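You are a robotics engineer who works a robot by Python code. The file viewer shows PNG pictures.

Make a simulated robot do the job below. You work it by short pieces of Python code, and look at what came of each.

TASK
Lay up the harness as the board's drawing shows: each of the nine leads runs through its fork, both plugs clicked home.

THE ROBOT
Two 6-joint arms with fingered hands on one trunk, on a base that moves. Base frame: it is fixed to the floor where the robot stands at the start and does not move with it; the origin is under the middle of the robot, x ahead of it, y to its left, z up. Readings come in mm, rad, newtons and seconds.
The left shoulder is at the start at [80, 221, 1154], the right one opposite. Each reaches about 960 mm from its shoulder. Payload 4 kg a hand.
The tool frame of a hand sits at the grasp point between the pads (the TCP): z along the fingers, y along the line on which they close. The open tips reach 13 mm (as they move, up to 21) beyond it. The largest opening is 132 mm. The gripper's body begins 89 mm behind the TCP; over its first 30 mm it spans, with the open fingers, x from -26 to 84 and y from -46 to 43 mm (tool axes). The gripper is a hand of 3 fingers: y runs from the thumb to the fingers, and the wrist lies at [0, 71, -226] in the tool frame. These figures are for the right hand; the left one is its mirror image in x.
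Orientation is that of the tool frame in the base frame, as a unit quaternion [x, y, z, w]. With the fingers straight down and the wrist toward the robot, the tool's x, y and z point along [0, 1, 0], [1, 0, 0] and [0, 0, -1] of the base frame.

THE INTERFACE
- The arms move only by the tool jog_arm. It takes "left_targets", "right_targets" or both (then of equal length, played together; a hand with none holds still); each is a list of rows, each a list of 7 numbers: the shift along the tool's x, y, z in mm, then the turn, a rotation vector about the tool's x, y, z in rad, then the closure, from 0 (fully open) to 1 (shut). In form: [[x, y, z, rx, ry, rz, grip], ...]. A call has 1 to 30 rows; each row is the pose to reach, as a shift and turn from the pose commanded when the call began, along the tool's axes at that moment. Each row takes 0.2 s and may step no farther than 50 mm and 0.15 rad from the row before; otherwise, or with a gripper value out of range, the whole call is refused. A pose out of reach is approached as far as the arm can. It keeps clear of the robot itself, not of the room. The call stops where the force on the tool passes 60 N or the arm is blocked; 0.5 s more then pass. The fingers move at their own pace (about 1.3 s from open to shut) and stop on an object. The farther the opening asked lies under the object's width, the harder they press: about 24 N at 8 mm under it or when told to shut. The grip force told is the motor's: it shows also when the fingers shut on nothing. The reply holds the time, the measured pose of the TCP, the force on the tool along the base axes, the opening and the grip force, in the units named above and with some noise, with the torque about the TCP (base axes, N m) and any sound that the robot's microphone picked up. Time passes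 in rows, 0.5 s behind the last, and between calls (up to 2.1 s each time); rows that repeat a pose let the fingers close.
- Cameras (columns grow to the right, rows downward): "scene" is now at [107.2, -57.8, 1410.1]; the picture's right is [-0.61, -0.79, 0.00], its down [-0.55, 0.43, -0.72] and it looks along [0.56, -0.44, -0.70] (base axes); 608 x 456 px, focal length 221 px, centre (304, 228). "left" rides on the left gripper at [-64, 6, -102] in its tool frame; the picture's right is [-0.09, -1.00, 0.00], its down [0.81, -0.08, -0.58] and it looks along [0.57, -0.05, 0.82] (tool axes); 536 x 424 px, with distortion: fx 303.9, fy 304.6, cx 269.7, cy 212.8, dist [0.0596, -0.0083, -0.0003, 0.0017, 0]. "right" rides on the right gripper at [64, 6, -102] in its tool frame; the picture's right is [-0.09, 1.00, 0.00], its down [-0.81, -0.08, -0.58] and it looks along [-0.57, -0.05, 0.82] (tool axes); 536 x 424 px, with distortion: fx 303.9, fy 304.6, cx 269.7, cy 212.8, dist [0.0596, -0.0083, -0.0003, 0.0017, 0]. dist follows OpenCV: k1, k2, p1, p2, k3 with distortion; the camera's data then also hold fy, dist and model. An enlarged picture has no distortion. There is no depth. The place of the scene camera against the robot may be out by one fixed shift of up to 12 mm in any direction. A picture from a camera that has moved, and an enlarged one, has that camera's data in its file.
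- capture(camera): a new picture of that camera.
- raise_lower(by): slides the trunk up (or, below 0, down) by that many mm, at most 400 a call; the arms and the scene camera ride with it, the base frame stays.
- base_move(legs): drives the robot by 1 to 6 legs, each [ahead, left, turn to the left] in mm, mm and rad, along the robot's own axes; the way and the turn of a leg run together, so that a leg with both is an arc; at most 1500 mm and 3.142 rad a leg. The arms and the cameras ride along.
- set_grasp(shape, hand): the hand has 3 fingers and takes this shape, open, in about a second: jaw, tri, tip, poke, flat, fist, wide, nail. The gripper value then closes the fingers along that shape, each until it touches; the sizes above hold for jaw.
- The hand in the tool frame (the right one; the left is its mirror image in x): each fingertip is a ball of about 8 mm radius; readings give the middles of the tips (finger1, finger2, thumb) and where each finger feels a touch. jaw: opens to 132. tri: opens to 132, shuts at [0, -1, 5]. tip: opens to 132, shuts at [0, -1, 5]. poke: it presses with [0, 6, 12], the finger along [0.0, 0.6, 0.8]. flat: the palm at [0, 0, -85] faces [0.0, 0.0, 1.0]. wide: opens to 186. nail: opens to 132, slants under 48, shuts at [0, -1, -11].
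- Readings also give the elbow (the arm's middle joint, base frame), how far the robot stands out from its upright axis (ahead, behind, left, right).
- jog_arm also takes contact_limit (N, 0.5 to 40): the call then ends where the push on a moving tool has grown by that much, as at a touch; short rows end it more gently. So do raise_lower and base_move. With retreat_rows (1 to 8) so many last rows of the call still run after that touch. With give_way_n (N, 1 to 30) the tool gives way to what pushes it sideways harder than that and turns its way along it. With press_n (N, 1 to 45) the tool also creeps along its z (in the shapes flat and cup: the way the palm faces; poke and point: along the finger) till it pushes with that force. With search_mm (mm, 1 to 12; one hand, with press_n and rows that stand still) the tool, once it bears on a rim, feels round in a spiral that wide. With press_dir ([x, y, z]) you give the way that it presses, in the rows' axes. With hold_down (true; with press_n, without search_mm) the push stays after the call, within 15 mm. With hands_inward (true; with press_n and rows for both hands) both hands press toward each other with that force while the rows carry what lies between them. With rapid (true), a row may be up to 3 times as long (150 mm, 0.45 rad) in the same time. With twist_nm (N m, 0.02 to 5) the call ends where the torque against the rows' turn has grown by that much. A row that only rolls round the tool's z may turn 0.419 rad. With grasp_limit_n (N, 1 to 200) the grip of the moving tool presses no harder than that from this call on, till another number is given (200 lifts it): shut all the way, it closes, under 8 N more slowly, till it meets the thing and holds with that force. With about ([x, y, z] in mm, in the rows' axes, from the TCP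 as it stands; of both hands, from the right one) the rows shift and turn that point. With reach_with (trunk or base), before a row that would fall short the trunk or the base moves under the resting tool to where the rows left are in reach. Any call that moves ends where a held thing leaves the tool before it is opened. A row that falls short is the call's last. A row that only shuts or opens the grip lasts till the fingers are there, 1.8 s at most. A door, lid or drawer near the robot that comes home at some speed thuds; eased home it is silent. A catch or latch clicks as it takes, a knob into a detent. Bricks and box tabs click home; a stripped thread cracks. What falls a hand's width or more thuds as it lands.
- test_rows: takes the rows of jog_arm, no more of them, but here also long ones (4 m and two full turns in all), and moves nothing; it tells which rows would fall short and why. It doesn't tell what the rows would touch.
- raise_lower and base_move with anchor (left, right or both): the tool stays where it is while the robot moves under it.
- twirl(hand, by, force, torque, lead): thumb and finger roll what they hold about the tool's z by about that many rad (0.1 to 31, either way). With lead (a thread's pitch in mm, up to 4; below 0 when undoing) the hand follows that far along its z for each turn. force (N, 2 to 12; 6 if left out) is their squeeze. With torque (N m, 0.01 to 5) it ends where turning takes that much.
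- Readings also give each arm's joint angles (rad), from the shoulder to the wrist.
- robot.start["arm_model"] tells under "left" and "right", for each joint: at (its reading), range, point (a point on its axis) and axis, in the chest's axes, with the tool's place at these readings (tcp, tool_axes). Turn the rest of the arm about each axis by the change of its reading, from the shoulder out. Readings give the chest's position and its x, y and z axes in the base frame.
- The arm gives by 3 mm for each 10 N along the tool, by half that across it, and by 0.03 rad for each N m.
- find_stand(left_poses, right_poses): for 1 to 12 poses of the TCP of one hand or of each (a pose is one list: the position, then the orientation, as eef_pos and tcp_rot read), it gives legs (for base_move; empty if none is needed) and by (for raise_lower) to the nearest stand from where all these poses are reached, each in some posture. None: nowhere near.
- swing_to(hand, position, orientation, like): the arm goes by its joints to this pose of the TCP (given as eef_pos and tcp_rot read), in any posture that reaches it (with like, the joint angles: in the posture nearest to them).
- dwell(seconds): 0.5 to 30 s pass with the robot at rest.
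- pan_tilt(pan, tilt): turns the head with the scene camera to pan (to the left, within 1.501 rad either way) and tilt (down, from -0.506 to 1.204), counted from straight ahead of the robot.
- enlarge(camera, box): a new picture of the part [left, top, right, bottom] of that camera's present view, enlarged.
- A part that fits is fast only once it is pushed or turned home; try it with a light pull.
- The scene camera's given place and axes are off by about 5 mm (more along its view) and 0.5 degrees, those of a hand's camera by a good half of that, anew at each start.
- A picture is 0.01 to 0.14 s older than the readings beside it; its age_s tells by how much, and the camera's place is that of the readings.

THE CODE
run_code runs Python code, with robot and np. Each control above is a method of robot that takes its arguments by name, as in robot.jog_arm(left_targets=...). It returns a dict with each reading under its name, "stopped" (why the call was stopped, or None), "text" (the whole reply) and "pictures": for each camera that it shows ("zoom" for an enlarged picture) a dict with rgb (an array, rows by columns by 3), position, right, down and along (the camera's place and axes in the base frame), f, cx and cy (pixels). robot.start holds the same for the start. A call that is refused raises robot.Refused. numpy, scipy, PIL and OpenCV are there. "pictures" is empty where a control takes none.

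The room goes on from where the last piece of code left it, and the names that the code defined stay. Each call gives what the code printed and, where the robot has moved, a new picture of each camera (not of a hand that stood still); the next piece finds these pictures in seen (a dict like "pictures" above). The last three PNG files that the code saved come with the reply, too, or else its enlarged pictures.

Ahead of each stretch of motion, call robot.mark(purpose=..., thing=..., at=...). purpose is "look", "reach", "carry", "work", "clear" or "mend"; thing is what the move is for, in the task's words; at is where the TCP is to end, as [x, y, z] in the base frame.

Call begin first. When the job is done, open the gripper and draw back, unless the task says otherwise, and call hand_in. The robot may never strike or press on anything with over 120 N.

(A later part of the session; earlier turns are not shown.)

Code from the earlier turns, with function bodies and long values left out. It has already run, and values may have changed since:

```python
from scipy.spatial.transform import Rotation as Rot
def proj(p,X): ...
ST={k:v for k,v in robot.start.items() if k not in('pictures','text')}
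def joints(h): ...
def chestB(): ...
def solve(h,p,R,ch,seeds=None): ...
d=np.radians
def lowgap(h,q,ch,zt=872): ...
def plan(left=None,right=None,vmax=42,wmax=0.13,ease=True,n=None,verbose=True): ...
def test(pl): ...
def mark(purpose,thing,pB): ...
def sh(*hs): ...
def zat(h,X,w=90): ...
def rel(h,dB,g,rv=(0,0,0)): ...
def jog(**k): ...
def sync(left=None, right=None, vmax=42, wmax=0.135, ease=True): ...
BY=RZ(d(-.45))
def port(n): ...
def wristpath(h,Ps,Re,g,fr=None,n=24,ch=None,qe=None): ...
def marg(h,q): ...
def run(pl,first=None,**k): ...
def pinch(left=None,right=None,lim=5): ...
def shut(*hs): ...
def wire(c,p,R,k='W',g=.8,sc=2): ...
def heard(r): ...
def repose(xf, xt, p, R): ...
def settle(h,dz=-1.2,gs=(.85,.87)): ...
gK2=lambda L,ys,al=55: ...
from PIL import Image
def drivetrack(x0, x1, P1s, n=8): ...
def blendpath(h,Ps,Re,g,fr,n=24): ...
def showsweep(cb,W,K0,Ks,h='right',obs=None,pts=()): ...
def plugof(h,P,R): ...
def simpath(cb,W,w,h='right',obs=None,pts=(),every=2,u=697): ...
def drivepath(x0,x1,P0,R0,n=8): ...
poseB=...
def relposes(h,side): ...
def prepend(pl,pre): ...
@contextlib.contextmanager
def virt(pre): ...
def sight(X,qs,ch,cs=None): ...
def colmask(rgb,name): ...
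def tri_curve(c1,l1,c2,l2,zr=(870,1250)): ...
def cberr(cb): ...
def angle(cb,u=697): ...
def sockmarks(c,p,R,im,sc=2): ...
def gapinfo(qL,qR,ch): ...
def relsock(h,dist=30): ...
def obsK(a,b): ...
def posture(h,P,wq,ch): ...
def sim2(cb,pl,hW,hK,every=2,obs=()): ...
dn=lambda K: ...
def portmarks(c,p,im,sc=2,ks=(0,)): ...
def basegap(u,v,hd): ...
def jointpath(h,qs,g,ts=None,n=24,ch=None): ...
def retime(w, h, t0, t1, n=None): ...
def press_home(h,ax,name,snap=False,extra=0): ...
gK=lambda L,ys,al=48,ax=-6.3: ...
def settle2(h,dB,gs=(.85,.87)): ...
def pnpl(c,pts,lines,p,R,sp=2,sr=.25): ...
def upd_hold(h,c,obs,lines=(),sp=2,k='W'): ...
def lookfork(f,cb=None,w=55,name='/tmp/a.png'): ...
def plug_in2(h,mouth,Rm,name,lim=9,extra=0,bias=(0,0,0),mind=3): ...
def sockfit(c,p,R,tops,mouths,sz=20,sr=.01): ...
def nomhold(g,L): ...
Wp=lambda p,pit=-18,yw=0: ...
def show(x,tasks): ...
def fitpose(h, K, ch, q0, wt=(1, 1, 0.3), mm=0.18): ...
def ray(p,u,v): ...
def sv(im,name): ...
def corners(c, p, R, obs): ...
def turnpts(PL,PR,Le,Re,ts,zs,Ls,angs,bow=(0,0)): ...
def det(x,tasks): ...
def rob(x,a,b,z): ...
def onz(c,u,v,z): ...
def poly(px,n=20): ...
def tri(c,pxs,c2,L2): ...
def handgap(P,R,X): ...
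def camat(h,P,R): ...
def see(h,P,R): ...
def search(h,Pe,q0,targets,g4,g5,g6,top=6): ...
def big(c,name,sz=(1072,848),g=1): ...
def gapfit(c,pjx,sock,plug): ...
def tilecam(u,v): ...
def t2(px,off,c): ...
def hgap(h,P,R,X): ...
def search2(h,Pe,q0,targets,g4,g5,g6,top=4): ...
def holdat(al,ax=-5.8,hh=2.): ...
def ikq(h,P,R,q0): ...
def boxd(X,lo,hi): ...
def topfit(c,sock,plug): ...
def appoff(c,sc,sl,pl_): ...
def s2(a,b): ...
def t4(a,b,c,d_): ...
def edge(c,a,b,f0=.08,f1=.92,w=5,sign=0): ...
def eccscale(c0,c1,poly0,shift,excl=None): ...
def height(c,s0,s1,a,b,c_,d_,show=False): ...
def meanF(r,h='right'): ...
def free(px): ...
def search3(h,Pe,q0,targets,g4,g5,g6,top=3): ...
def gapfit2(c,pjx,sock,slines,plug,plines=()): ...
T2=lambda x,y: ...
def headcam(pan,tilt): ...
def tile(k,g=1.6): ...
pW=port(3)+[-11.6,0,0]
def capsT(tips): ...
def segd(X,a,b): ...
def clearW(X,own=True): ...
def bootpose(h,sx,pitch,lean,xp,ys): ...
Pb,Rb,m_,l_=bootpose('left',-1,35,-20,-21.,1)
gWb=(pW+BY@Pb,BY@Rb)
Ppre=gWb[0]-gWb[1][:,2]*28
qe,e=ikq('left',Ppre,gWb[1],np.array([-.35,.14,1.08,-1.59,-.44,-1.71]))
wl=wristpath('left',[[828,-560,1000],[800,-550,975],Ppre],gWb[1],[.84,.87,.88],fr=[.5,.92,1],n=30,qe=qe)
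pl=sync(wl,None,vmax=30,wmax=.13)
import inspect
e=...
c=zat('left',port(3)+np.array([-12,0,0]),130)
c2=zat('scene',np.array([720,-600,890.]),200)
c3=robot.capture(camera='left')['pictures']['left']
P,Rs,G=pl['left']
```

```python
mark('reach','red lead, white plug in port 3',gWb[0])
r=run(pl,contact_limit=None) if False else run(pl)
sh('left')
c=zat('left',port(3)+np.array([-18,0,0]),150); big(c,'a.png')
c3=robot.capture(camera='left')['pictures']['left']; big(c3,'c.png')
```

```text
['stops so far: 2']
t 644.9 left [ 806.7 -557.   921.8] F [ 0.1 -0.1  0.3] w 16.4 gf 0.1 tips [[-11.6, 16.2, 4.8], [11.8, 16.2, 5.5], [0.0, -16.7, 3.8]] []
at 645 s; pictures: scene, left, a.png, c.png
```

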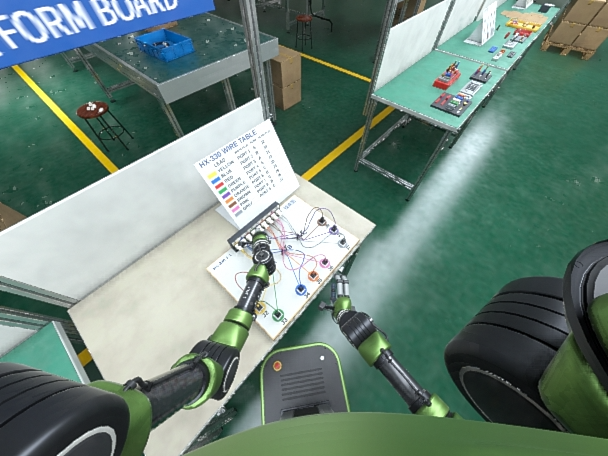

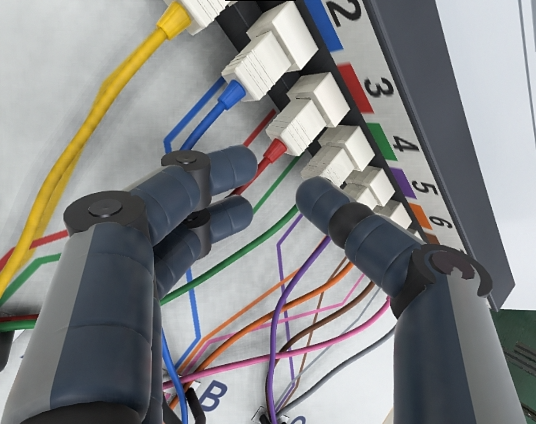

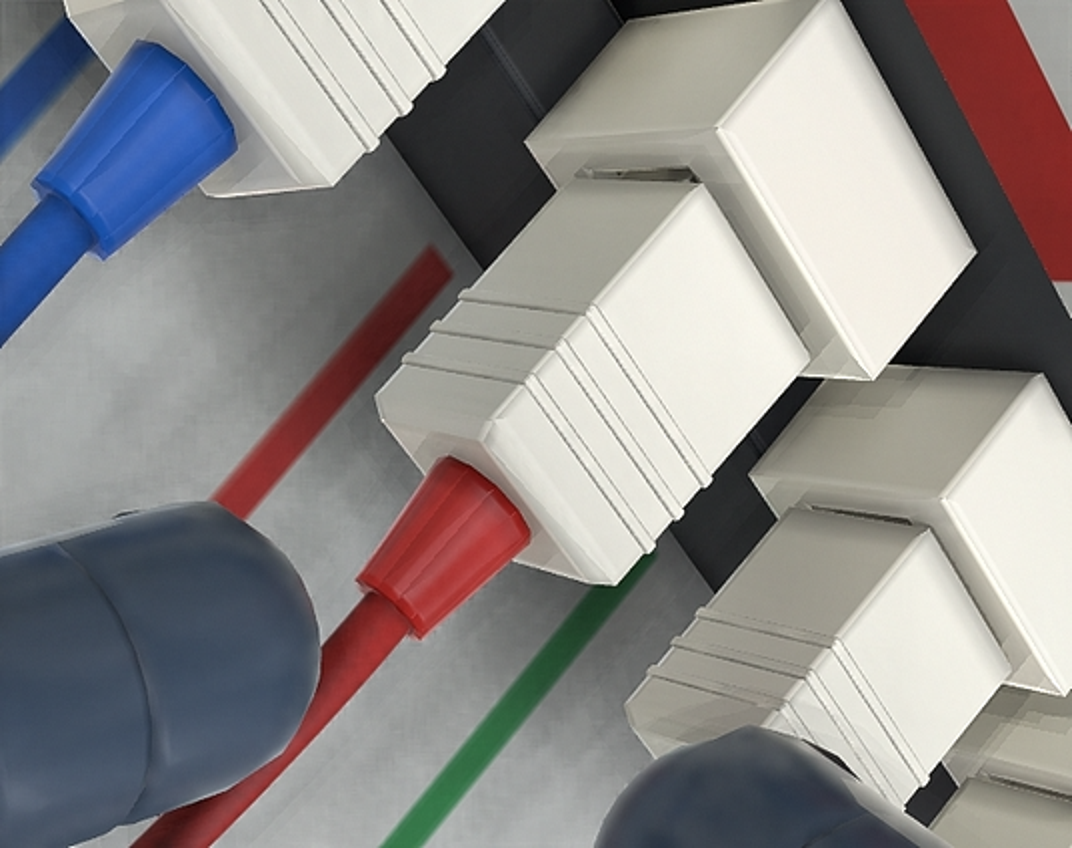

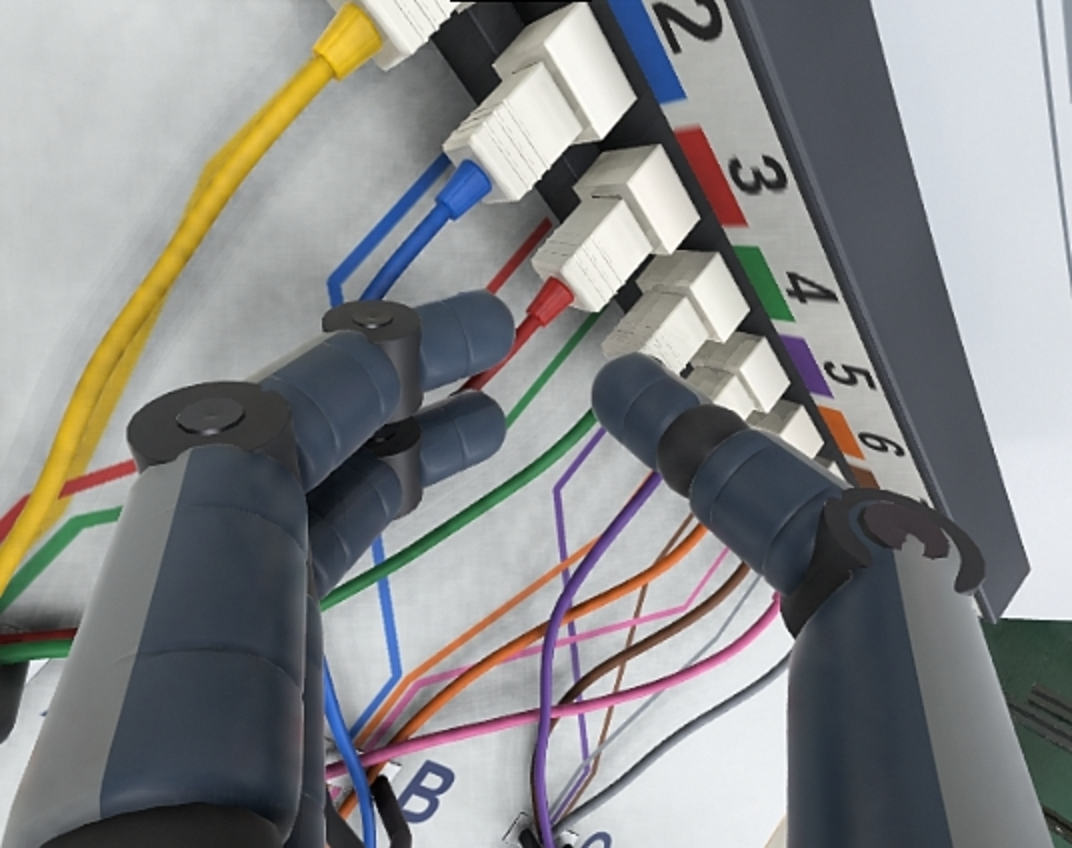

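```python
print(port(3),BY,pW)
I3=np.eye(3)
pts=[((11,7.25,7.75),(702,183)),((11,-7.25,7.75),(810,360)),((11,7.25,-7.75),(574,178)),((-9.6,7.25,-7.75),(375,398)),((-9.6,-7.25,7.75),(612,586)),((-9.6,7.25,7.75),(495,420))]
p_,R_=pnpl(c,pts,[],pW,I3,sp=3,sr=.1)
print(p_-pW,np.degrees(Rot.from_matrix(R_).as_rotvec()))
Image.fromarray(wire(c,p_,R_)).save('a.png')
for X in [(-11,0,0),(-20,0,0),(-21,0,0),(-30,0,0)]: print(X,proj(c,p_+R_@np.array(X,float))*2, (p_+R_@np.array(X,float)).round(1))
for hw,hh in [(10.3,10.3)]:
    pts2=[((0,hw,hh),(718,128)),((0,-hw,hh),(872,379)),((11.4,-hw,hh),(976,254)),((0,hw,-hh),(526,143))]
    p2,R2=pnpl(c,pts2,[],port(3),I3,sp=3,sr=.02);print(p2-port(3),np.degrees(Rot.from_matrix(R2).as_rotvec()))
Pg,Rg,m,l=bootpose('left',-1,35,-20,-21.,1); print(Pg,m,l, gWb[0]+gWb[1]@m)
print(poseB('left'))
```

```text
[ 857.924 -555.017  899.383] [[ 1.     0.008  0.   ]
 [-0.008  1.     0.   ]
 [ 0.     0.     1.   ]] [ 846.324 -555.017  899.383]
rms 0.19
[-1.928 -1.543 -0.979] [ 0.299 -4.084 -0.279]
(-11, 0, 0) [477.839 503.118] [ 833.4 -556.5  897.6]
(-20, 0, 0) [389.089 601.312] [ 824.4 -556.5  897. ]
(-21, 0, 0) [379.16  612.297] [ 823.4 -556.5  896.9]
(-30, 0, 0) [289.19  711.841] [ 814.5 -556.4  896.3]
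rms 0.06
[-2.303 -1.009  0.74 ] [-0.132 -0.476  0.003]
[-24.984  -5.808   1.49 ] [-6.    2.75  3.5 ] [-0.605  0.782  0.151] [ 825.324 -554.852  898.383]
(array([ 806.728, -556.972,  921.8  ]), array([[-0.598, -0.565,  0.569],
       [-0.745,  0.654, -0.134],
       [-0.296, -0.504, -0.812]]))
at 645 s; pictures: a.png
```

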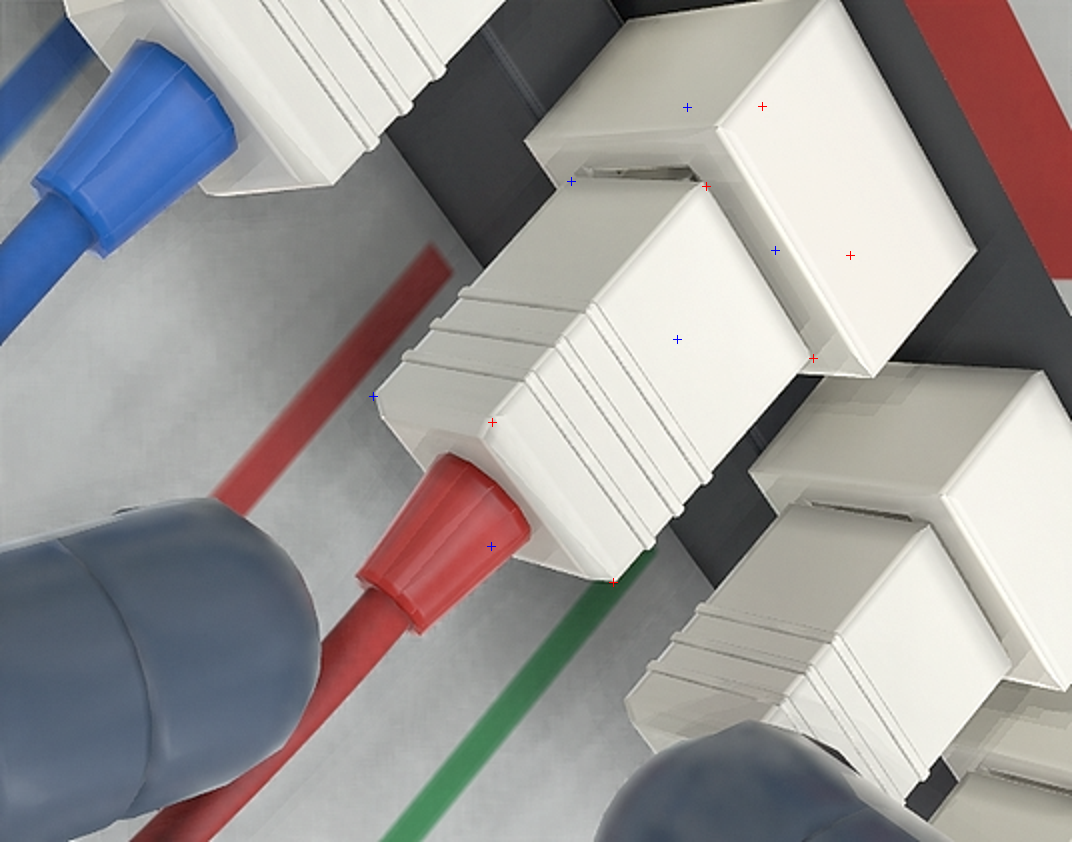

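```python
tgt=np.array([823.6,-556.2,897.2])
gWc=(tgt-gWb[1]@m,gWb[1])
r=pinch(left=gWc,lim=4)
c=zat('left',tgt,170); big(c,'a.png')
print(r['text'])
```

```text
['stops so far: 2', "stopped in row 5 (left hand): the force on the tool changed by as much as was asked; the commanded pose now lies on the row's line, as far along as the tool got"]
t 646.8 left [ 818.2 -560.6  901.6] F [-2.4  0.8  1.8] w 15.3 gf 0.0 tips [[-11.6, 16.2, 4.8], [12.2, 14.9, 4.9], [0.0, -16.7, 3.8]] []
t: 646.8
left_eef_pos: [616.0, -777.4, 901.6]
left_tcp_rot: [-0.236, 0.923, -0.218, 0.211]
left_contact_force: [-2.1, 1.5, 1.8]
left_ft_torque: [0.03, 0.05, 0.02]
left_grip_width: 15.3
left_grasp_force: 0.0
left_shape: tip
left_fingertips: [[-11.6, 16.2, 4.8], [12.2, 14.9, 4.9], [0.0, -16.7, 3.8]]
left_joint angles: [-0.351, 0.133, 0.0, 1.11, -1.552, -0.436, -1.747]
left_elbow: [415.6, -349.4, 1196.2]
right_eef_pos: [217.5, -715.5, 991.9]
right_tcp_rot: [0.813, 0.093, 0.212, 0.534]
right_contact_force: [-0.7, 0.6, -1.0]
right_ft_torque: [-0.02, 0.01, 0.0]
right_grip_width: 34.4
right_grasp_force: 0.1
right_shape: jaw
right_fingertips: [[11.8, 24.6, 4.4], [-11.6, 24.9, 4.5], [0.4, -26.2, 4.2]]
right_joint angles: [-0.456, -0.707, 0.0, 2.023, -0.168, -0.768, 0.78]
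right_elbow: [-163.5, -389.0, 1253.0]
left joints allow a turn about the tool's z of: [0.175, -5.585]
trunk travel left (down, up): [-817.0, 23.0]
robot x, y, heading: [163.5, -311.7, -0.998]
stands out: [666.0, 290.0, 312.0, 388.0]
chest position: [165.0, -316.9, 1564.6]
chest axes: [[0.5391, -0.8422, -0.0007], [0.8422, 0.5391, 0.0006], [-0.0001, -0.0009, 1.0]]
head pan, tilt: [-0.152, 1.0]
stops so far: 2
stopped in row 5 (left hand): the force on the tool changed by as much as was asked; the commanded pose now lies on the row's line, as far along as the tool got
at 647 s; pictures: scene, left, a.png
```

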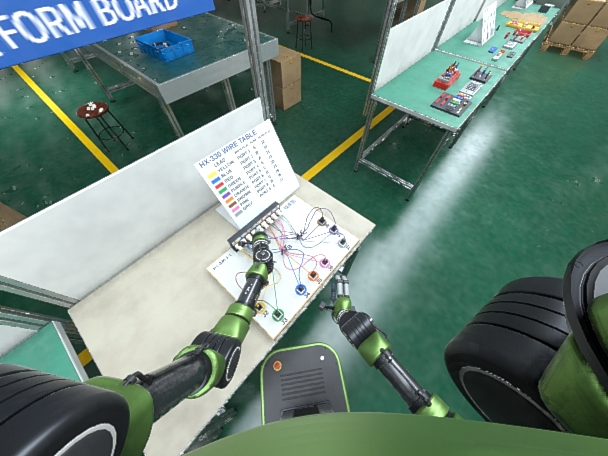

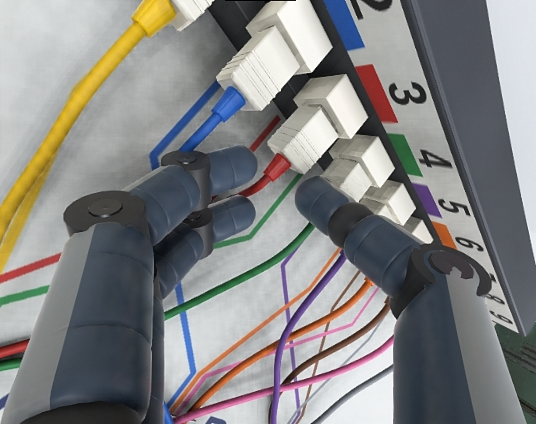

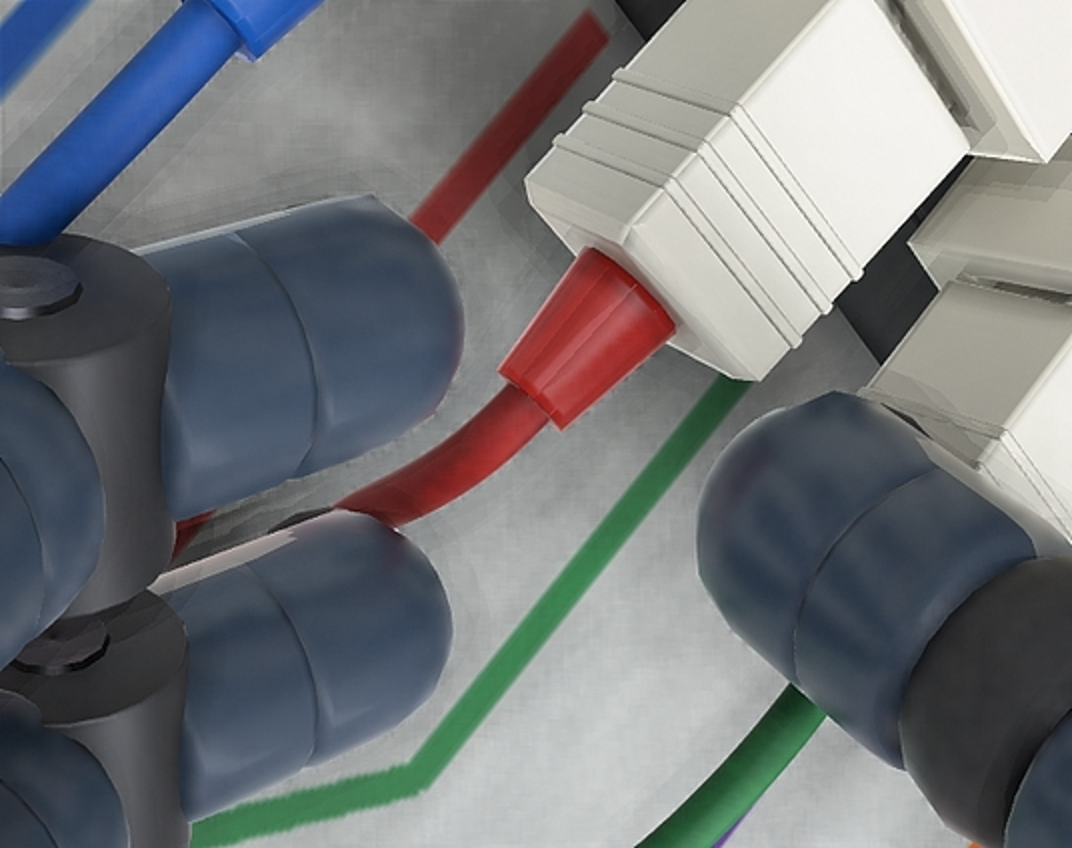

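```python
c=zat('left',tgt+np.array([14,0,0]),190); big(c,'a.png')
```

```text
at 647 s; pictures: a.png
```

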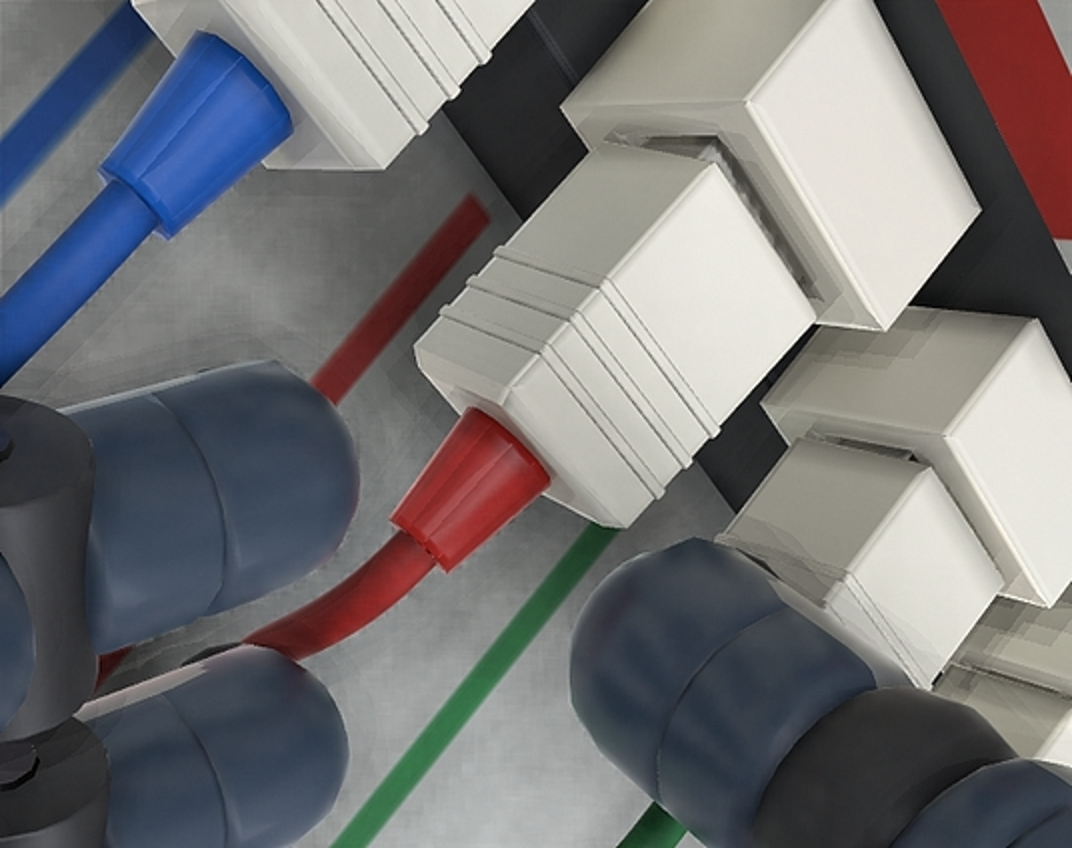

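```python
pts=[((11,7.25,7.75),(714,165)),((11,-7.25,7.75),(816,320)),((11,7.25,-7.75),(601,142)),((-9.6,7.25,-7.75),(415,348)),((-9.6,-7.25,7.75),(626,528)),((-9.6,7.25,7.75),(510,384))]
pr,Rr=pnpl(c,pts,[],p_,I3,sp=3,sr=.3)
print('red',pr.round(1),np.degrees(Rot.from_matrix(Rr).as_rotvec()).round(1))
hw=hh=10.3
pts2=[((0,hw,hh),(748,102)),((0,-hw,hh),(885,331)),((11.4,-hw,hh),(981,208)),((0,hw,-hh),(560,107))]
p3,R3=pnpl(c,pts2,[],p2,I3,sp=3,sr=.02);print('port3',p3.round(1),np.degrees(Rot.from_matrix(R3).as_rotvec()).round(1))
pts2=[((0,hw,hh),(945,437)),((0,-hw,hh),(1047,607)),((11.4,hw,hh),(1035,319)),((0,hw,-hh),(761,405))]
p4,R4=pnpl(c,pts2,[],p2+np.array([0,-32,0]),I3,sp=3,sr=.02);print('port4',p4.round(1),np.degrees(Rot.from_matrix(R4).as_rotvec()).round(1))
pts=[((11,7.25,7.75),(925,463)),((11,-7.25,7.75),(1003,587)),((11,7.25,-7.75),(798,439))]
pg,Rg_=pnpl(c,pts,[((11,7.25,-7.75),(-9,7.25,-7.75),[(722,535)]),((11,7.25,7.75),(-9,7.25,7.75),[(835,595)]),((11,-7.25,7.75),(-9,-7.25,7.75),[(935,680)])],p4+np.array([-11.6,0,0]),I3,sp=1,sr=.3)
print('green',pg.round(1),np.degrees(Rot.from_matrix(Rg_).as_rotvec()).round(1))
P0,R0=poseB('left')
for t in ST['left_fingertips']: print((P0+R0@np.array(t)).round(1))
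print('pinch',(P0+R0@m).round(1),'boot',[(pr+Rr@np.array([x,0,0])).round(1) for x in(-11,-20)])
```

```text
rms 0.16
red [ 845.2 -555.8  897.5] [-1.2 -8.1  0.5]
rms 0.11
port3 [ 856.3 -554.5  901.1] [ 0.1 -0.5  0.5]
rms 0.18
port4 [ 856.2 -586.2  900.7] [-0.2 -0.2 -0.3]
rms 0.29
green [ 844.7 -586.8  900.3] [-1.3 -1.   0.3]
[ 818.8 -542.1  892.9]
[ 805.2 -560.6  886.6]
[ 829.8 -572.1  906.9]
pinch [ 822.3 -554.9  899.1] boot [array([ 834.3, -555.9,  896. ]), array([ 825.4, -556. ,  894.7])]
at 647 s; pictures: none, as the robot has not moved
```

```python
print(joints('left'), robot.start['arm_model']['left'])
```

```text
[-0.351  0.133  1.11  -1.552 -0.436 -1.747] {'at': [0.29985, 0.25429, 0.0, 1.49802, -0.22707, -1.92073, -0.30107], 'range': [[-1.8675, 1.8675], [-1.15192, 2.16421], [0.0, 0.0], [0.03491, 2.56563], [-2.86234, 2.86234], [-2.00713, 2.00713], [-3.00197, 3.00197]], 'point': [[76.7, 221.2, 103.9], [77.0, 221.2, 0.3], [104.3, 229.5, -108.5], [203.1, 259.8, -352.8], [312.6, 293.6, -370.1], [531.0, 361.2, -327.6], [515.3, 371.7, -395.0]], 'axis': [[-0.0026, 0.0003, 1.0], [0.2953, -0.9554, 0.0011], [0.0, 0.0, 0.0], [0.2953, -0.9554, 0.0011], [-0.9392, -0.2905, -0.1829], [0.3271, -0.9189, -0.2203], [0.2243, -0.1509, 0.9628]], 'slides': [False, False, False, False, False, False, False], 'tcp': [570.5, 401.0, -557.3], 'tool_axes': [[-0.0402, 0.9857, 0.1639], [0.8901, -0.0392, 0.4541], [0.4541, 0.1641, -0.8757]]}
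at 647 s; pictures: none, as the robot has not moved
```

```python
RZ_=lambda a:Rot.from_rotvec([0,0,a]).as_matrix()
def evalp(pitch,lean,yaw,xp,op=0,off=0):
    P,R,m_,l_=bootpose('left',-1,pitch,lean,xp,1);R=RZ_(d(yaw))@R;P=np.array([xp,0,-1.5])-R@m_+R@np.array([0,off,0])
    tips=[(-12,10.5+op,5),(12,9.5+op,5),(0,-6-op*1.3,3)]
    cs=capsT(tips);o=[]
    g=min((clearW(P+X@R.T)-r_).min() for X,r_ in cs)
    X2=P+cs[2][0]@R.T
    own=(segd(X2,(-22,0,-1.5),(-70,0,-7))-8.4-1.9).min()
    nb=min((segd(P+X@R.T,(-20,y,0),(-70,y,-5))-r_-1.9).min() for X,r_ in cs for y in(-32,32))
    return g,own,nb,X2[0],P,R
res=[]
for pitch in range(-25,36,5):
  for lean in range(-35,16,5):
    for yaw in range(-25,26,5):
      for xp in(-20,-21.5):
        g,own,nb,f2,P,R=evalp(pitch,lean,yaw,xp)
        X2=P+capsT([(-12,10.5,5),(12,9.5,5),(0,-6,3)])[2][0]@R.T
        i=np.argmin(np.abs(X2[:,1])); under=X2[i,2]<-2
        if under: own=-20-own
        res.append((min(g,own/2,nb/2),pitch,lean,yaw,xp,g,own,nb))
res.sort(reverse=True)
for x in res[:15]: print(np.round(x,1))
print('yaw 0');
for x in [x for x in res if abs(x[3])<=5][:10]: print(np.round(x,1))
print('pitch>=10');
for x in [x for x in res if x[1]>=10][:10]: print(np.round(x,1))
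```

```text
[ -0.5 -25.  -20.    0.  -21.5  -0.5  -0.7   2.9]
[ -0.5 -25.  -20.    0.  -20.   -0.5  -0.9   2.8]
[ -0.7 -25.  -20.    5.  -21.5  -0.7  -0.2   3.1]
[ -0.7 -20.  -20.    5.  -21.5  -0.7  -1.1   3.3]
[ -0.7 -20.  -15.    5.  -21.5  -0.7  -1.1   4.9]
[ -0.8 -10.  -10.   10.  -21.5  -0.6  -1.7   7.1]
[ -0.9 -20.  -25.    0.  -21.5  -0.7  -1.8   1.1]
[ -0.9 -20.  -20.    0.  -21.5   0.2  -1.8   3. ]
[ -0.9 -20.  -15.    5.  -20.   -0.9  -1.2   4.9]
[ -1.  -20.  -20.    0.  -20.   -0.4  -2.    2.9]
[ -1.  -15.  -15.    5.  -21.5  -0.2  -2.    5. ]
[ -1.  -15.  -20.    5.  -21.5  -0.7  -2.    3.4]
[ -1.  -25.  -25.    0.  -21.5  -1.   -0.7   1. ]
[ -1.  -15.  -10.   10.  -21.5  -1.   -0.9   6.9]
[ -1.  -20.  -25.    0.  -20.   -1.   -1.9   1. ]
yaw 0
[ -0.5 -25.  -20.    0.  -21.5  -0.5  -0.7   2.9]
[ -0.5 -25.  -20.    0.  -20.   -0.5  -0.9   2.8]
[ -0.7 -25.  -20.    5.  -21.5  -0.7  -0.2   3.1]
[ -0.7 -20.  -20.    5.  -21.5  -0.7  -1.1   3.3]
[ -0.7 -20.  -15.    5.  -21.5  -0.7  -1.1   4.9]
[ -0.9 -20.  -25.    0.  -21.5  -0.7  -1.8   1.1]
[ -0.9 -20.  -20.    0.  -21.5   0.2  -1.8   3. ]
[ -0.9 -20.  -15.    5.  -20.   -0.9  -1.2   4.9]
[ -1.  -20.  -20.    0.  -20.   -0.4  -2.    2.9]
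[ -1.  -15.  -15.    5.  -21.5  -0.2  -2.    5. ]
pitch>=10
[ -1.3  35.  -35.   20.  -21.5  -1.3  -1.6   6.2]
[ -1.3  10.  -10.   15.  -21.5  -1.   -2.7   8.3]
[ -1.4  10.   -5.   15.  -21.5  -0.8  -2.7   9.1]
[ -1.4  35.  -30.   20.  -21.5  -1.4  -1.5   7.2]
[ -1.4  10.  -15.   15.  -21.5  -1.3  -2.8   7.1]
[ -1.4  30.  -35.   20.  -21.5  -1.4  -2.1   5.2]
[ -1.4  30.  -10.   20.  -21.5  -1.4  -1.9  10. ]
[ -1.4  30.   -5.   20.  -21.5  -1.4  -2.    9. ]
[ -1.4  35.  -25.   20.  -21.5  -1.4  -1.5   8. ]
[ -1.4  30.  -15.   20.  -21.5  -1.4  -1.8   9.3]
at 647 s; pictures: none, as the robot has not moved
```

```python
pWn=np.array([844.7,-555.0,900.0])
def evalq(h,pitch,lean,yaw,xp,op):
    sx,ys=(1,1) if h=='left' else(-1,-1)
    P,R,m_,l_=bootpose(h,sx,pitch,lean,xp,ys);R=RZ_(d(yaw))@R;P=np.array([xp,0,-1.])-R@m_
    gs=[];ns=[];os_=[]
    for o in(0,op):
        tips=[(-12,10.5+o,5),(12,10.5+o,5),(0,-6-o*1.6,3)]
        cs=capsT(tips)
        gs.append(min((clearW(P+X@R.T)-r_).min() for X,r_ in cs))
        ns.append(min((segd(P+X@R.T,(-20,y,0),(-90,y,-7))-r_-1.9).min() for X,r_ in cs for y in(-32,32)))
        os_.append(min((segd(P+X@R.T,(-30,0,-1.5),(-90,0,-8))-r_-1.9).min() for X,r_ in cs))
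    return min(gs),min(ns),min(os_),P,R
ch=chestB()
for h in('left','right'):
    res=[]
    for pitch in range(40,76,5):
      for lean in range(-30,31,10):
        for yaw in range(-20,21,10):
            g,nb,ow,P,R=evalq(h,pitch,lean,yaw,-20.5,4)
            res.append((min(g,nb,ow),pitch,lean,yaw,g,nb,ow))
    for pt in range(40,76,5):
        x=max([x for x in res if x[1]==pt]);g,nb,ow,P,R=evalq(h,*x[1:4],-20.5,4)
        q,e=solve(h,P+pWn,R,ch)
        print(h,np.round(x,1),'z',R[:,2].round(2),'wrist',(P+pWn+R@[0,71,-226]).round(),q.round(2),'%.3f'%e,'marg %.2f'%marg(h,q),'low %.0f'%lowgap(h,q,ch))
```

```text
left [ -5.1  40.   10.  -20.   -4.5  -5.1   1.2] z [ 0.69  0.05 -0.72] wrist [ 709. -536. 1108.] [-0.3   0.31  1.04  0.04 -1.02  1.42] 0.000 marg 0.59 low 67
left [ -4.5  45.  -20.   10.   -4.5  -0.9   2.1] z [ 0.71  0.03 -0.71] wrist [ 679. -497. 1081.] [-0.31  0.18  1.13 -0.09 -0.5   2.09] 0.000 marg 0.68 low 68
left [ -3.3  50.  -20.   10.   -3.3  -2.2   2.1] z [ 0.76  0.06 -0.65] wrist [ 663. -504. 1069.] [-0.35  0.19  1.08 -0.34 -0.45  2.31] 0.000 marg 0.63 low 62
left [ -2.2  55.  -20.    0.   -2.2  -1.8   3.3] z [ 0.81 -0.05 -0.58] wrist [ 659. -482. 1056.] [-0.33  0.14  1.11 -0.2  -0.36  2.03] 0.000 marg 0.66 low 54
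left [ -1.6  60.  -30.   10.   -1.6  -1.6   2.2] z [ 0.86  0.03 -0.5 ] wrist [ 631. -496. 1028.] [-0.41  0.19  0.96 -1.32 -0.32 -2.97] 0.000 marg 0.03 low 46
left [ -1.5  65.  -30.   10.   -1.1  -1.5   2.2] z [ 0.9   0.08 -0.44] wrist [ 620. -506. 1014.] [-0.45  0.23  0.84 -1.61 -0.41 -2.7 ] 0.000 marg 0.30 low 38
left [-1.2 70.  10.  10.  -1.2 -1.1  2.3] z [ 0.88  0.37 -0.31] wrist [ 624. -597. 1024.] [-0.51  0.51  0.47 -0.97 -0.76  2.65] 0.035 marg 0.02 low 29
left [-0.6 75.  10.  10.  -0.6  0.6  2.3] z [ 0.91  0.36 -0.23] wrist [ 614. -596. 1006.] [-0.53  0.44  0.57 -1.03 -0.78  2.66] 0.062 marg 0.12 low 30
right [ -5.1  40.  -10.   20.   -4.5  -5.1   1.2] z [ 0.69 -0.05 -0.72] wrist [ 709. -574. 1108.] [-0.52  0.66  0.45  0.37 -1.05  0.07] 0.000 marg 0.00 low 67
right [-4.5 45.  20.  10.  -4.5  0.5  3. ] z [ 0.67  0.22 -0.71] wrist [ 708. -659. 1081.] [-0.38  0.58  0.59  0.82 -1.31  0.08] 0.086 marg 0.14 low 90
right [-3.3 50.  20.  10.  -3.3  0.2  3. ] z [ 0.73  0.21 -0.65] wrist [ 690. -658. 1069.] [-0.37  0.56  0.59  0.89 -1.25  0.01] 0.072 marg 0.14 low 82
right [-2.2 55.  20.  10.  -2.2 -0.1  3.1] z [ 0.79  0.19 -0.58] wrist [ 674. -656. 1056.] [-0.36  0.53  0.59  0.96 -1.19 -0.07] 0.062 marg 0.14 low 73
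right [ -1.6  60.   30.  -10.   -1.6  -1.6   2.2] z [ 0.86 -0.03 -0.5 ] wrist [ 631. -614. 1028.] [-0.41  0.61  0.25  1.48 -0.88 -0.28] 0.009 marg -0.20 low 47
right [ -1.5  65.   30.  -10.   -1.1  -1.5   2.2] z [ 0.9  -0.08 -0.44] wrist [ 620. -604. 1014.] [-0.42  0.57  0.29  1.59 -0.84 -0.38] 0.015 marg -0.16 low 41
right [ -1.2  70.  -10.  -10.   -1.2  -1.1   2.3] z [ 0.88 -0.37 -0.31] wrist [ 624. -513. 1024.] [-0.61  0.43  0.57  0.73 -0.32  0.09] 0.000 marg 0.12 low 19
right [ -0.6  75.  -10.  -10.   -0.6   0.6   2.3] z [ 0.91 -0.36 -0.23] wrist [ 614. -514. 1006.] [-0.61  0.47  0.42  1.31 -0.23 -0.52] 0.000 marg -0.03 low 9
at 647 s; pictures: none, as the robot has not moved
```

```python
def tipsat(g):
    y=16.2-(g-.88)*68.;return [(-11.8,y,5),(11.8,y,5),(0,-y-.5,3.8)]
def parts(P,R,tips,pc=pWn):
    cs=capsT(tips);o={}
    for nm,(X,r_) in zip(['f1','f1n','f2','f2n','th','thn'],cs):
        if nm[-1]=='n': continue
        Y=P-pc+X@R.T
        own=boxd(Y,np.array([-10.3,-7.2,-9]),np.array([11,7.2,7.8])).min()-8
        nbb=min(boxd(Y,np.array([-10.3,y-7.3,-7.8]),np.array([11,y+7.3,7.8])).min() for y in(-32,32))-8
        nbl=min(segd(Y,(-12,y,0),(-70,y,-5)).min() for y in(-32,32))-8-2.5
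        ld=segd(Y,(-11,0,-1.5),(-70,0,-8)).min()-8-2
        o[nm]=np.round([own,nbb,nbl,ld],1)
    return o
for pitch,lean,yaw in[(0,-12,7),(0,-20,7),(5,-20,7),(-5,-20,7),(5,-15,10),(10,-20,10)]:
    P,R,m_,l_=bootpose('left',-1,pitch,lean,-20,1);R=RZ_(d(yaw))@R;P=pWn+np.array([-20,0,-1.5])-R@m_
    print(pitch,lean,yaw,'shut',parts(P,R,[(-12,10.5,5),(12,9.5,5),(0,-6,3)]))
    for off in(0,1.5,3):
        print('    .94',off,parts(P+R@[0,off,0],R,tipsat(.94)))
    q,e=ikq('left',P,R,joints('left')); print('   ',q.round(2),e)
print('now',parts(*poseB('left'),ST['left_fingertips']))
```

```text
0 -12 7 shut {'f1': array([ 3.1, 10.3,  6.3, -0.3]), 'f2': array([19.2, 24. , 13.6, -3.1]), 'th': array([-0.4,  1. ,  8.4,  0.6])}
    .94 0 {'f1': array([ 4.6, 10.5,  5.4,  0.7]), 'f2': array([20.9, 26.5, 15.5, -4.6]), 'th': array([ 0.5, -3.5,  4.2,  5.2])}
    .94 1.5 {'f1': array([ 6. , 10.5,  4.5,  1.7]), 'f2': array([22. , 27.9, 16.6, -5.4]), 'th': array([ 0. , -2.6,  5. ,  4.1])}
    .94 3 {'f1': array([ 7.3, 10.6,  3.5,  2.8]), 'f2': array([23. , 29.4, 17.7, -6. ]), 'th': array([-0.2, -1.7,  5.8,  3. ])}
    [-0.15  0.31  1.08 -0.03 -0.66 -3.  ] 0.05263139346759789
0 -20 7 shut {'f1': array([ 3. , 10.3,  3.9, -0.5]), 'f2': array([19.2, 23.9, 13.4, -3. ]), 'th': array([-1.1,  3.7, 10.5,  0.7])}
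    .94 0 {'f1': array([ 4.5, 10.6,  3. ,  0.5]), 'f2': array([20.9, 26.4, 15.4, -4.5]), 'th': array([ 0.3, -1. ,  6. ,  5.2])}
    .94 1.5 {'f1': array([ 5.8, 10.8,  2.1,  1.5]), 'f2': array([22. , 27.8, 16.4, -5.3]), 'th': array([-0.1, -0. ,  6.9,  4.2])}
    .94 3 {'f1': array([ 7.1, 10.9,  1.1,  2.6]), 'f2': array([23. , 29.3, 17. , -6.1]), 'th': array([-0.4,  0.9,  7.8,  3.1])}
    [-0.11  0.24  1.15  0.13 -0.54 -3.  ] 0.1584000682468767
5 -20 7 shut {'f1': array([ 3. , 10.5,  3.9, -0.5]), 'f2': array([18.9, 23.3, 13. , -3.7]), 'th': array([-0.9,  4.1, 10.6,  0.7])}
    .94 0 {'f1': array([ 4.5, 10.8,  3. ,  0.5]), 'f2': array([20.6, 25.8, 14.9, -5.4]), 'th': array([ 0.1, -0.5,  6.3,  5.1])}
    .94 1.5 {'f1': array([ 5.8, 10.9,  2. ,  1.5]), 'f2': array([21.7, 27.2, 15.9, -6.2]), 'th': array([-0.3,  0.3,  7.2,  4.1])}
    .94 3 {'f1': array([ 7.1, 10.9,  1.1,  2.5]), 'f2': array([22.7, 28.7, 16.6, -7. ]), 'th': array([-0.5,  1.3,  8.1,  3.1])}
    [-0.15  0.21  1.18 -0.06 -0.49 -3.  ] 2.0448908449273074e-05
-5 -20 7 shut {'f1': array([ 3. ,  9.8,  3.8, -0.5]), 'f2': array([19.4, 24.3, 14. , -2.2]), 'th': array([-1.3,  3.3, 10.3,  0.7])}
    .94 0 {'f1': array([ 4.5, 10.3,  3. ,  0.5]), 'f2': array([21.1, 26.8, 16. , -3.6]), 'th': array([ 0.6, -1.4,  5.7,  5.3])}
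    .94 1.5 {'f1': array([ 5.8, 10.5,  2.1,  1.6]), 'f2': array([22.1, 28.3, 17.1, -4.3]), 'th': array([ 0.1, -0.5,  6.6,  4.2])}
    .94 3 {'f1': array([ 7.1, 10.7,  1.2,  2.6]), 'f2': array([23.2, 29.8, 17.4, -4.9]), 'th': array([-0.2,  0.5,  7.5,  3.2])}
    [-0.07  0.28  1.11  0.29 -0.61 -3.  ] 0.28627484694174243
5 -15 10 shut {'f1': array([ 3.6, 11. ,  5.9, -0.5]), 'f2': array([18.5, 22.6, 12.3, -2.9]), 'th': array([-1. ,  2.6,  9.7,  0.5])}
    .94 0 {'f1': array([ 5.1, 11.2,  5.1,  0.4]), 'f2': array([20.3, 25.1, 14.2, -4.5]), 'th': array([-0.3, -1.5,  5.8,  4.7])}
    .94 1.5 {'f1': array([ 6.4, 11.2,  4.2,  1.4]), 'f2': array([21.4, 26.6, 15.2, -5.4]), 'th': array([-0.8, -0.7,  6.6,  3.7])}
    .94 3 {'f1': array([ 7.8, 11.4,  3.3,  2.4]), 'f2': array([22.5, 28.1, 16.1, -6.1]), 'th': array([-1. ,  0.1,  7.3,  2.7])}
    [-0.18  0.26  1.14 -0.23 -0.58 -2.84] 3.6677062535805066e-06
10 -20 10 shut {'f1': array([ 3.5, 11.2,  4.5, -0.6]), 'f2': array([18. , 21.8, 11.8, -3.5]), 'th': array([-1.2,  4.5, 10.9,  0.5])}
    .94 0 {'f1': array([ 5. , 11.4,  3.6,  0.3]), 'f2': array([19.7, 24.3, 13.6, -5.2]), 'th': array([-0.7,  0.3,  7.1,  4.7])}
    .94 1.5 {'f1': array([ 6.3, 11.5,  2.7,  1.3]), 'f2': array([20.8, 25.7, 14.5, -6.1]), 'th': array([-1.2,  1.1,  7.9,  3.7])}
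    .94 3 {'f1': array([ 7.6, 11.6,  1.7,  2.3]), 'f2': array([21.9, 27.2, 15.5, -7. ]), 'th': array([-1.3,  1.9,  8.7,  2.7])}
    [-0.21  0.2   1.18 -0.41 -0.47 -2.65] 5.74767516387601e-06
now {'f1': array([ 8.6, 11.5, -3.7,  3.5]), 'f2': array([21.6, 27.4, 10.2, -5.6]), 'th': array([3. , 0.4, 6. , 9.3])}
at 647 s; pictures: none, as the robot has not moved
```

```python
def bp(pitch,lean,yaw,X,off=0):
    P,R,m_,l_=bootpose('left',-1,pitch,lean,-20,1);R=RZ_(d(yaw))@R;return np.array(X,float)-R@m_+R@np.array([0,off,0]),R
W=[(*bp(30,-20,2,[822.3,-555,899.1],0.5),.915),(*bp(18,-19,6,[823,-555.3,898.6],1),.94),(*bp(5,-16,10,[823.6,-555.5,897.6],1.5),.945)]
pl=plan(left=W,vmax=8,wmax=.1)
for P,R,g in zip(*pl['left']): print(P.round(1),round(g,3),parts(P,R,tipsat(g)))
test(pl)
```

```text
left rows 7 ikerr 0.000 marg 0.17 dq 0.29 low 80 qend [-0.18  0.25  1.15 -0.22 -0.56 -2.84]
armgap 176
[ 818.2 -560.5  901.7] 0.9 {'f1': array([ 7.9, 11.6, -2.1,  2.7]), 'f2': array([21.8, 27.6, 11. , -6.4]), 'th': array([2.2, 1.1, 6.6, 7.8])}
[ 818.4 -560.5  901.7] 0.922 {'f1': array([ 7.4, 12. ,  0.3,  1.7]), 'f2': array([21.7, 26.9, 14. , -9.2]), 'th': array([1.5, 1.5, 7.1, 6.2])}
[ 818.9 -560.5  901.7] 0.933 {'f1': array([ 7. , 12.1,  1.8,  1.2]), 'f2': array([21.7, 26.6, 15.5, -8.9]), 'th': array([1. , 1.1, 7.2, 5.3])}
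[ 819.4 -560.5  901.7] 0.941 {'f1': array([ 6.8, 12.2,  2.9,  0.8]), 'f2': array([21.8, 26.5, 14.9, -7.4]), 'th': array([0.6, 0.5, 7. , 4.6])}
[ 819.8 -560.5  901.6] 0.943 {'f1': array([ 6.9, 12.3,  3.5,  0.8]), 'f2': array([22. , 26.8, 14.6, -6.3]), 'th': array([ 0.3, -0.2,  6.6,  4.2])}
[ 820.1 -560.5  901.4] 0.944 {'f1': array([ 7. , 12.3,  4. ,  0.8]), 'f2': array([22.2, 26.9, 14.5, -5.6]), 'th': array([ 0.2, -0.8,  6.3,  4. ])}
[ 820.2 -560.4  901.3] 0.945 {'f1': array([ 7. , 12.4,  4.1,  0.8]), 'f2': array([22.2, 26.9, 14.5, -5.2]), 'th': array([ 0.1, -1. ,  6.1,  3.9])}
every row is in reach
at 647 s; pictures: scene
```

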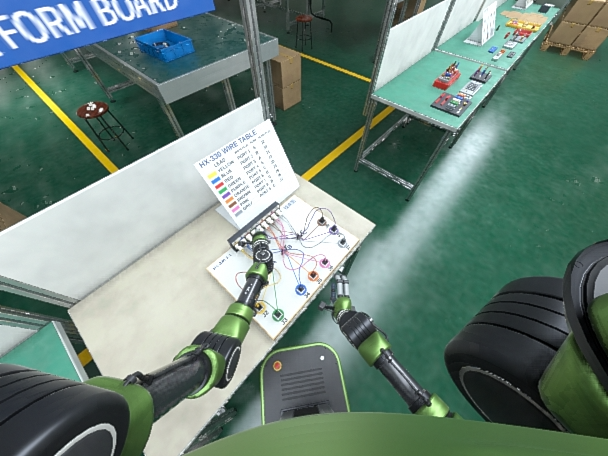

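```python
W=[(*bp(30,-20,2,[821.8,-555,899.3],0.5),.915),(*bp(18,-19,6,[822,-555.2,898.8],1),.94),(*bp(5,-17,10,[822.4,-555.4,897.8],1.5),.945)]
pl=plan(left=W,vmax=8,wmax=.07,verbose=False)
mark('mend','red lead, white plug in port 3',W[-1][0])
r=run(pl,contact_limit=6);sh('left')
c=zat('left',tgt+np.array([12,0,0]),200); big(c,'a.png')
```

```text
['stops so far: 2']
t 649.2 left [ 819.4 -560.4  902.9] F [-0.6 -0.5  0.5] w 7.8 gf 0.0 tips [[-11.7, 12.1, 4.9], [12.4, 12.3, 4.9], [0.7, -13.6, 4.8]] [('left_touch', [None, None, [-0.1, -18.8, 2.1]])]
at 649 s; pictures: scene, left, a.png
```

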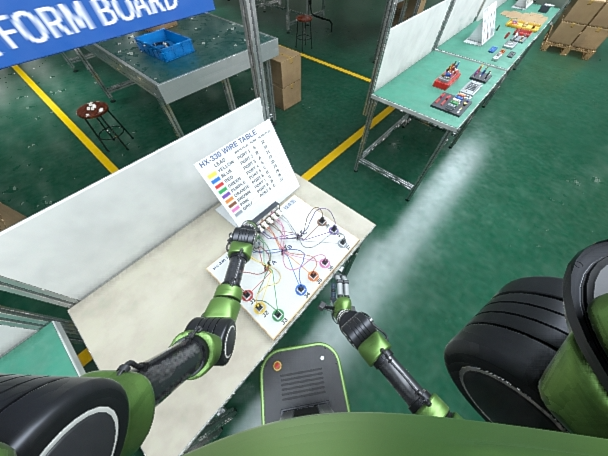

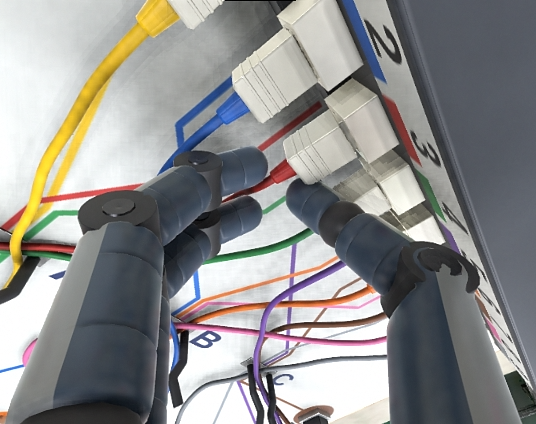

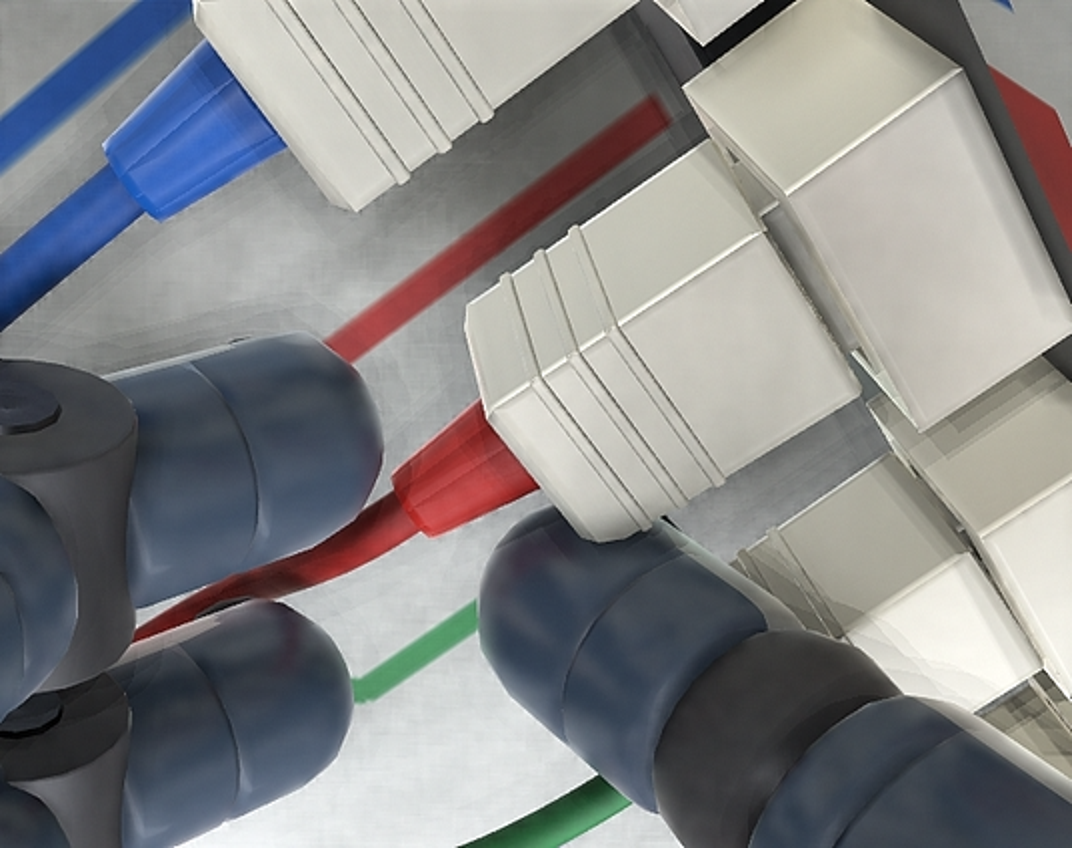

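```python
pts=[((11,7.25,7.75),(765,231)),((11,-7.25,7.75),(863,392)),((11,7.25,-7.75),(710,138)),((-9.6,7.25,-7.75),(467,303)),((-9.6,-7.25,7.75),(622,541)),((-9.6,7.25,7.75),(493,410))]
pr,Rr=pnpl(c,pts,[],pr,I3,sp=3,sr=.3)
print('red',pr.round(1),np.degrees(Rot.from_matrix(Rr).as_rotvec()).round(1))
pts2=[((0,hw,hh),(786,194)),((0,-hw,hh),(919,430)),((11.4,hw,hh),(961,67)),((0,hw,-hh),(683,87))]
p3,R3=pnpl(c,pts2,[],p3,I3,sp=3,sr=.02);print('port3',p3.round(1),np.degrees(Rot.from_matrix(R3).as_rotvec()).round(1))
P0,R0=poseB('left')
for t in ST['left_fingertips']: print((P0+R0@np.array(t)).round(1), proj(c,P0+R0@np.array(t)).round()*2)
print('touch',(P0+R0@np.array([-0.1,-18.8,2.1])).round(1))
print('pinch',(P0+R0@m).round(1),'boot',[(pr+Rr@np.array([x,0,0])).round(1) for x in(-11,-20)],[proj(c,pr+Rr@np.array([x,0,0])).round()*2 for x in(-11,-20)])
print('boot in tool',[(R0.T@(pr+Rr@np.array([x,0,0])-P0)).round(1) for x in(-11,-15,-20)],m)
```

```text
rms 0.34
red [ 845.  -556.2  897.9] [-0.4 -6.   1.6]
rms 0.14
port3 [ 856.6 -554.5  901.9] [-0.3 -0.  -0.6]
[ 818.7 -544.4  895.8] [260. 438.]
[ 802.6 -562.3  896.3] [242. 706.]
[ 829.6 -570.4  900.5] [582. 610.]
touch [ 833.6 -572.8  904. ]
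pinch [ 821.7 -554.6  898.8] boot [array([ 834.1, -556.5,  896.8]), array([ 825.2, -556.7,  895.9])] [array([524., 434.]), array([426., 498.])]
boot in tool [array([-12.8,  -7.3,   7.2]), array([-10.1,  -4.4,   7.1]), array([-6.7, -0.7,  7.1])] [-6.    2.75  3.5 ]
at 649 s; pictures: none, as the robot has not moved
```

```python
mc=np.array([-6.2,1.0,4.0])
_,Rn=bp(8,-17,4,[0,0,0]);Pn=np.array([823.9,-555.4,895.7])-Rn@mc
print(ikq('left',Pn,Rn,joints('left')),Pn.round(1),parts(Pn,Rn,tipsat(.945),np.array([845,-555,900.5])))
pl=plan(left=[(Pn,Rn,.945)],vmax=2,wmax=.05,ease=False,verbose=False)
r=run(pl,contact_limit=6);sh('left')
if not r['stopped']:
    r=shut('left');print(r['text'].split('left_joint')[0])
c=zat('left',tgt+np.array([12,0,0]),200); big(c,'a.png')
```

```text
(array([-0.178,  0.218,  1.166, -0.136, -0.495, -2.99 ]), np.float64(7.430757550477761e-05)) [ 819.5 -559.9  899.7] {'f1': array([ 6.4, 11.5,  1.3,  2. ]), 'f2': array([22.9, 28.5, 15.8, -8.9]), 'th': array([ 1.4, -1.7,  5.3,  4.1])}
['stops so far: 2']
t 650.3 left [ 819.8 -560.   900.6] F [-0.6 -0.2  1.7] w 8.4 gf 0.0 tips [[-11.7, 12.1, 4.9], [12.4, 12.3, 4.9], [0.7, -13.6, 4.8]] [('left_touch', [None, None, [0.2, -22.5, 0.0]])]
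['stops so far: 2']
t 651.3 left [ 819.3 -560.4  900.8] F [-2.  -0.2 -0.3] w 0.0 gf 10.4 tips [[-12.0, 8.3, 6.6], [12.4, 3.8, 6.2], [0.3, -8.5, 5.0]] [('left_touch', [[-8.5, 3.0, 4.5], None, [-4.6, -4.8, 4.4]])]
t: 651.3
left_eef_pos: [617.1, -777.5, 900.8]
left_tcp_rot: [-0.231, 0.968, -0.095, 0.031]
left_contact_force: [-2.0, 0.4, -0.3]
left_mean force: [-1.29, 0.23, 0.82]
left_ft_torque: [-0.03, 0.01, -0.02]
left_grip_width: 0.0
left_grasp_force: 10.4
left_shape: tip
left_fingertips: [[-12.0, 8.3, 6.6], [12.4, 3.8, 6.2], [0.3, -8.5, 5.0]]
left_touch: [[-8.5, 3.0, 4.5], -, [-4.6, -4.8, 4.4]]
at 652 s; pictures: scene, left, a.png
```

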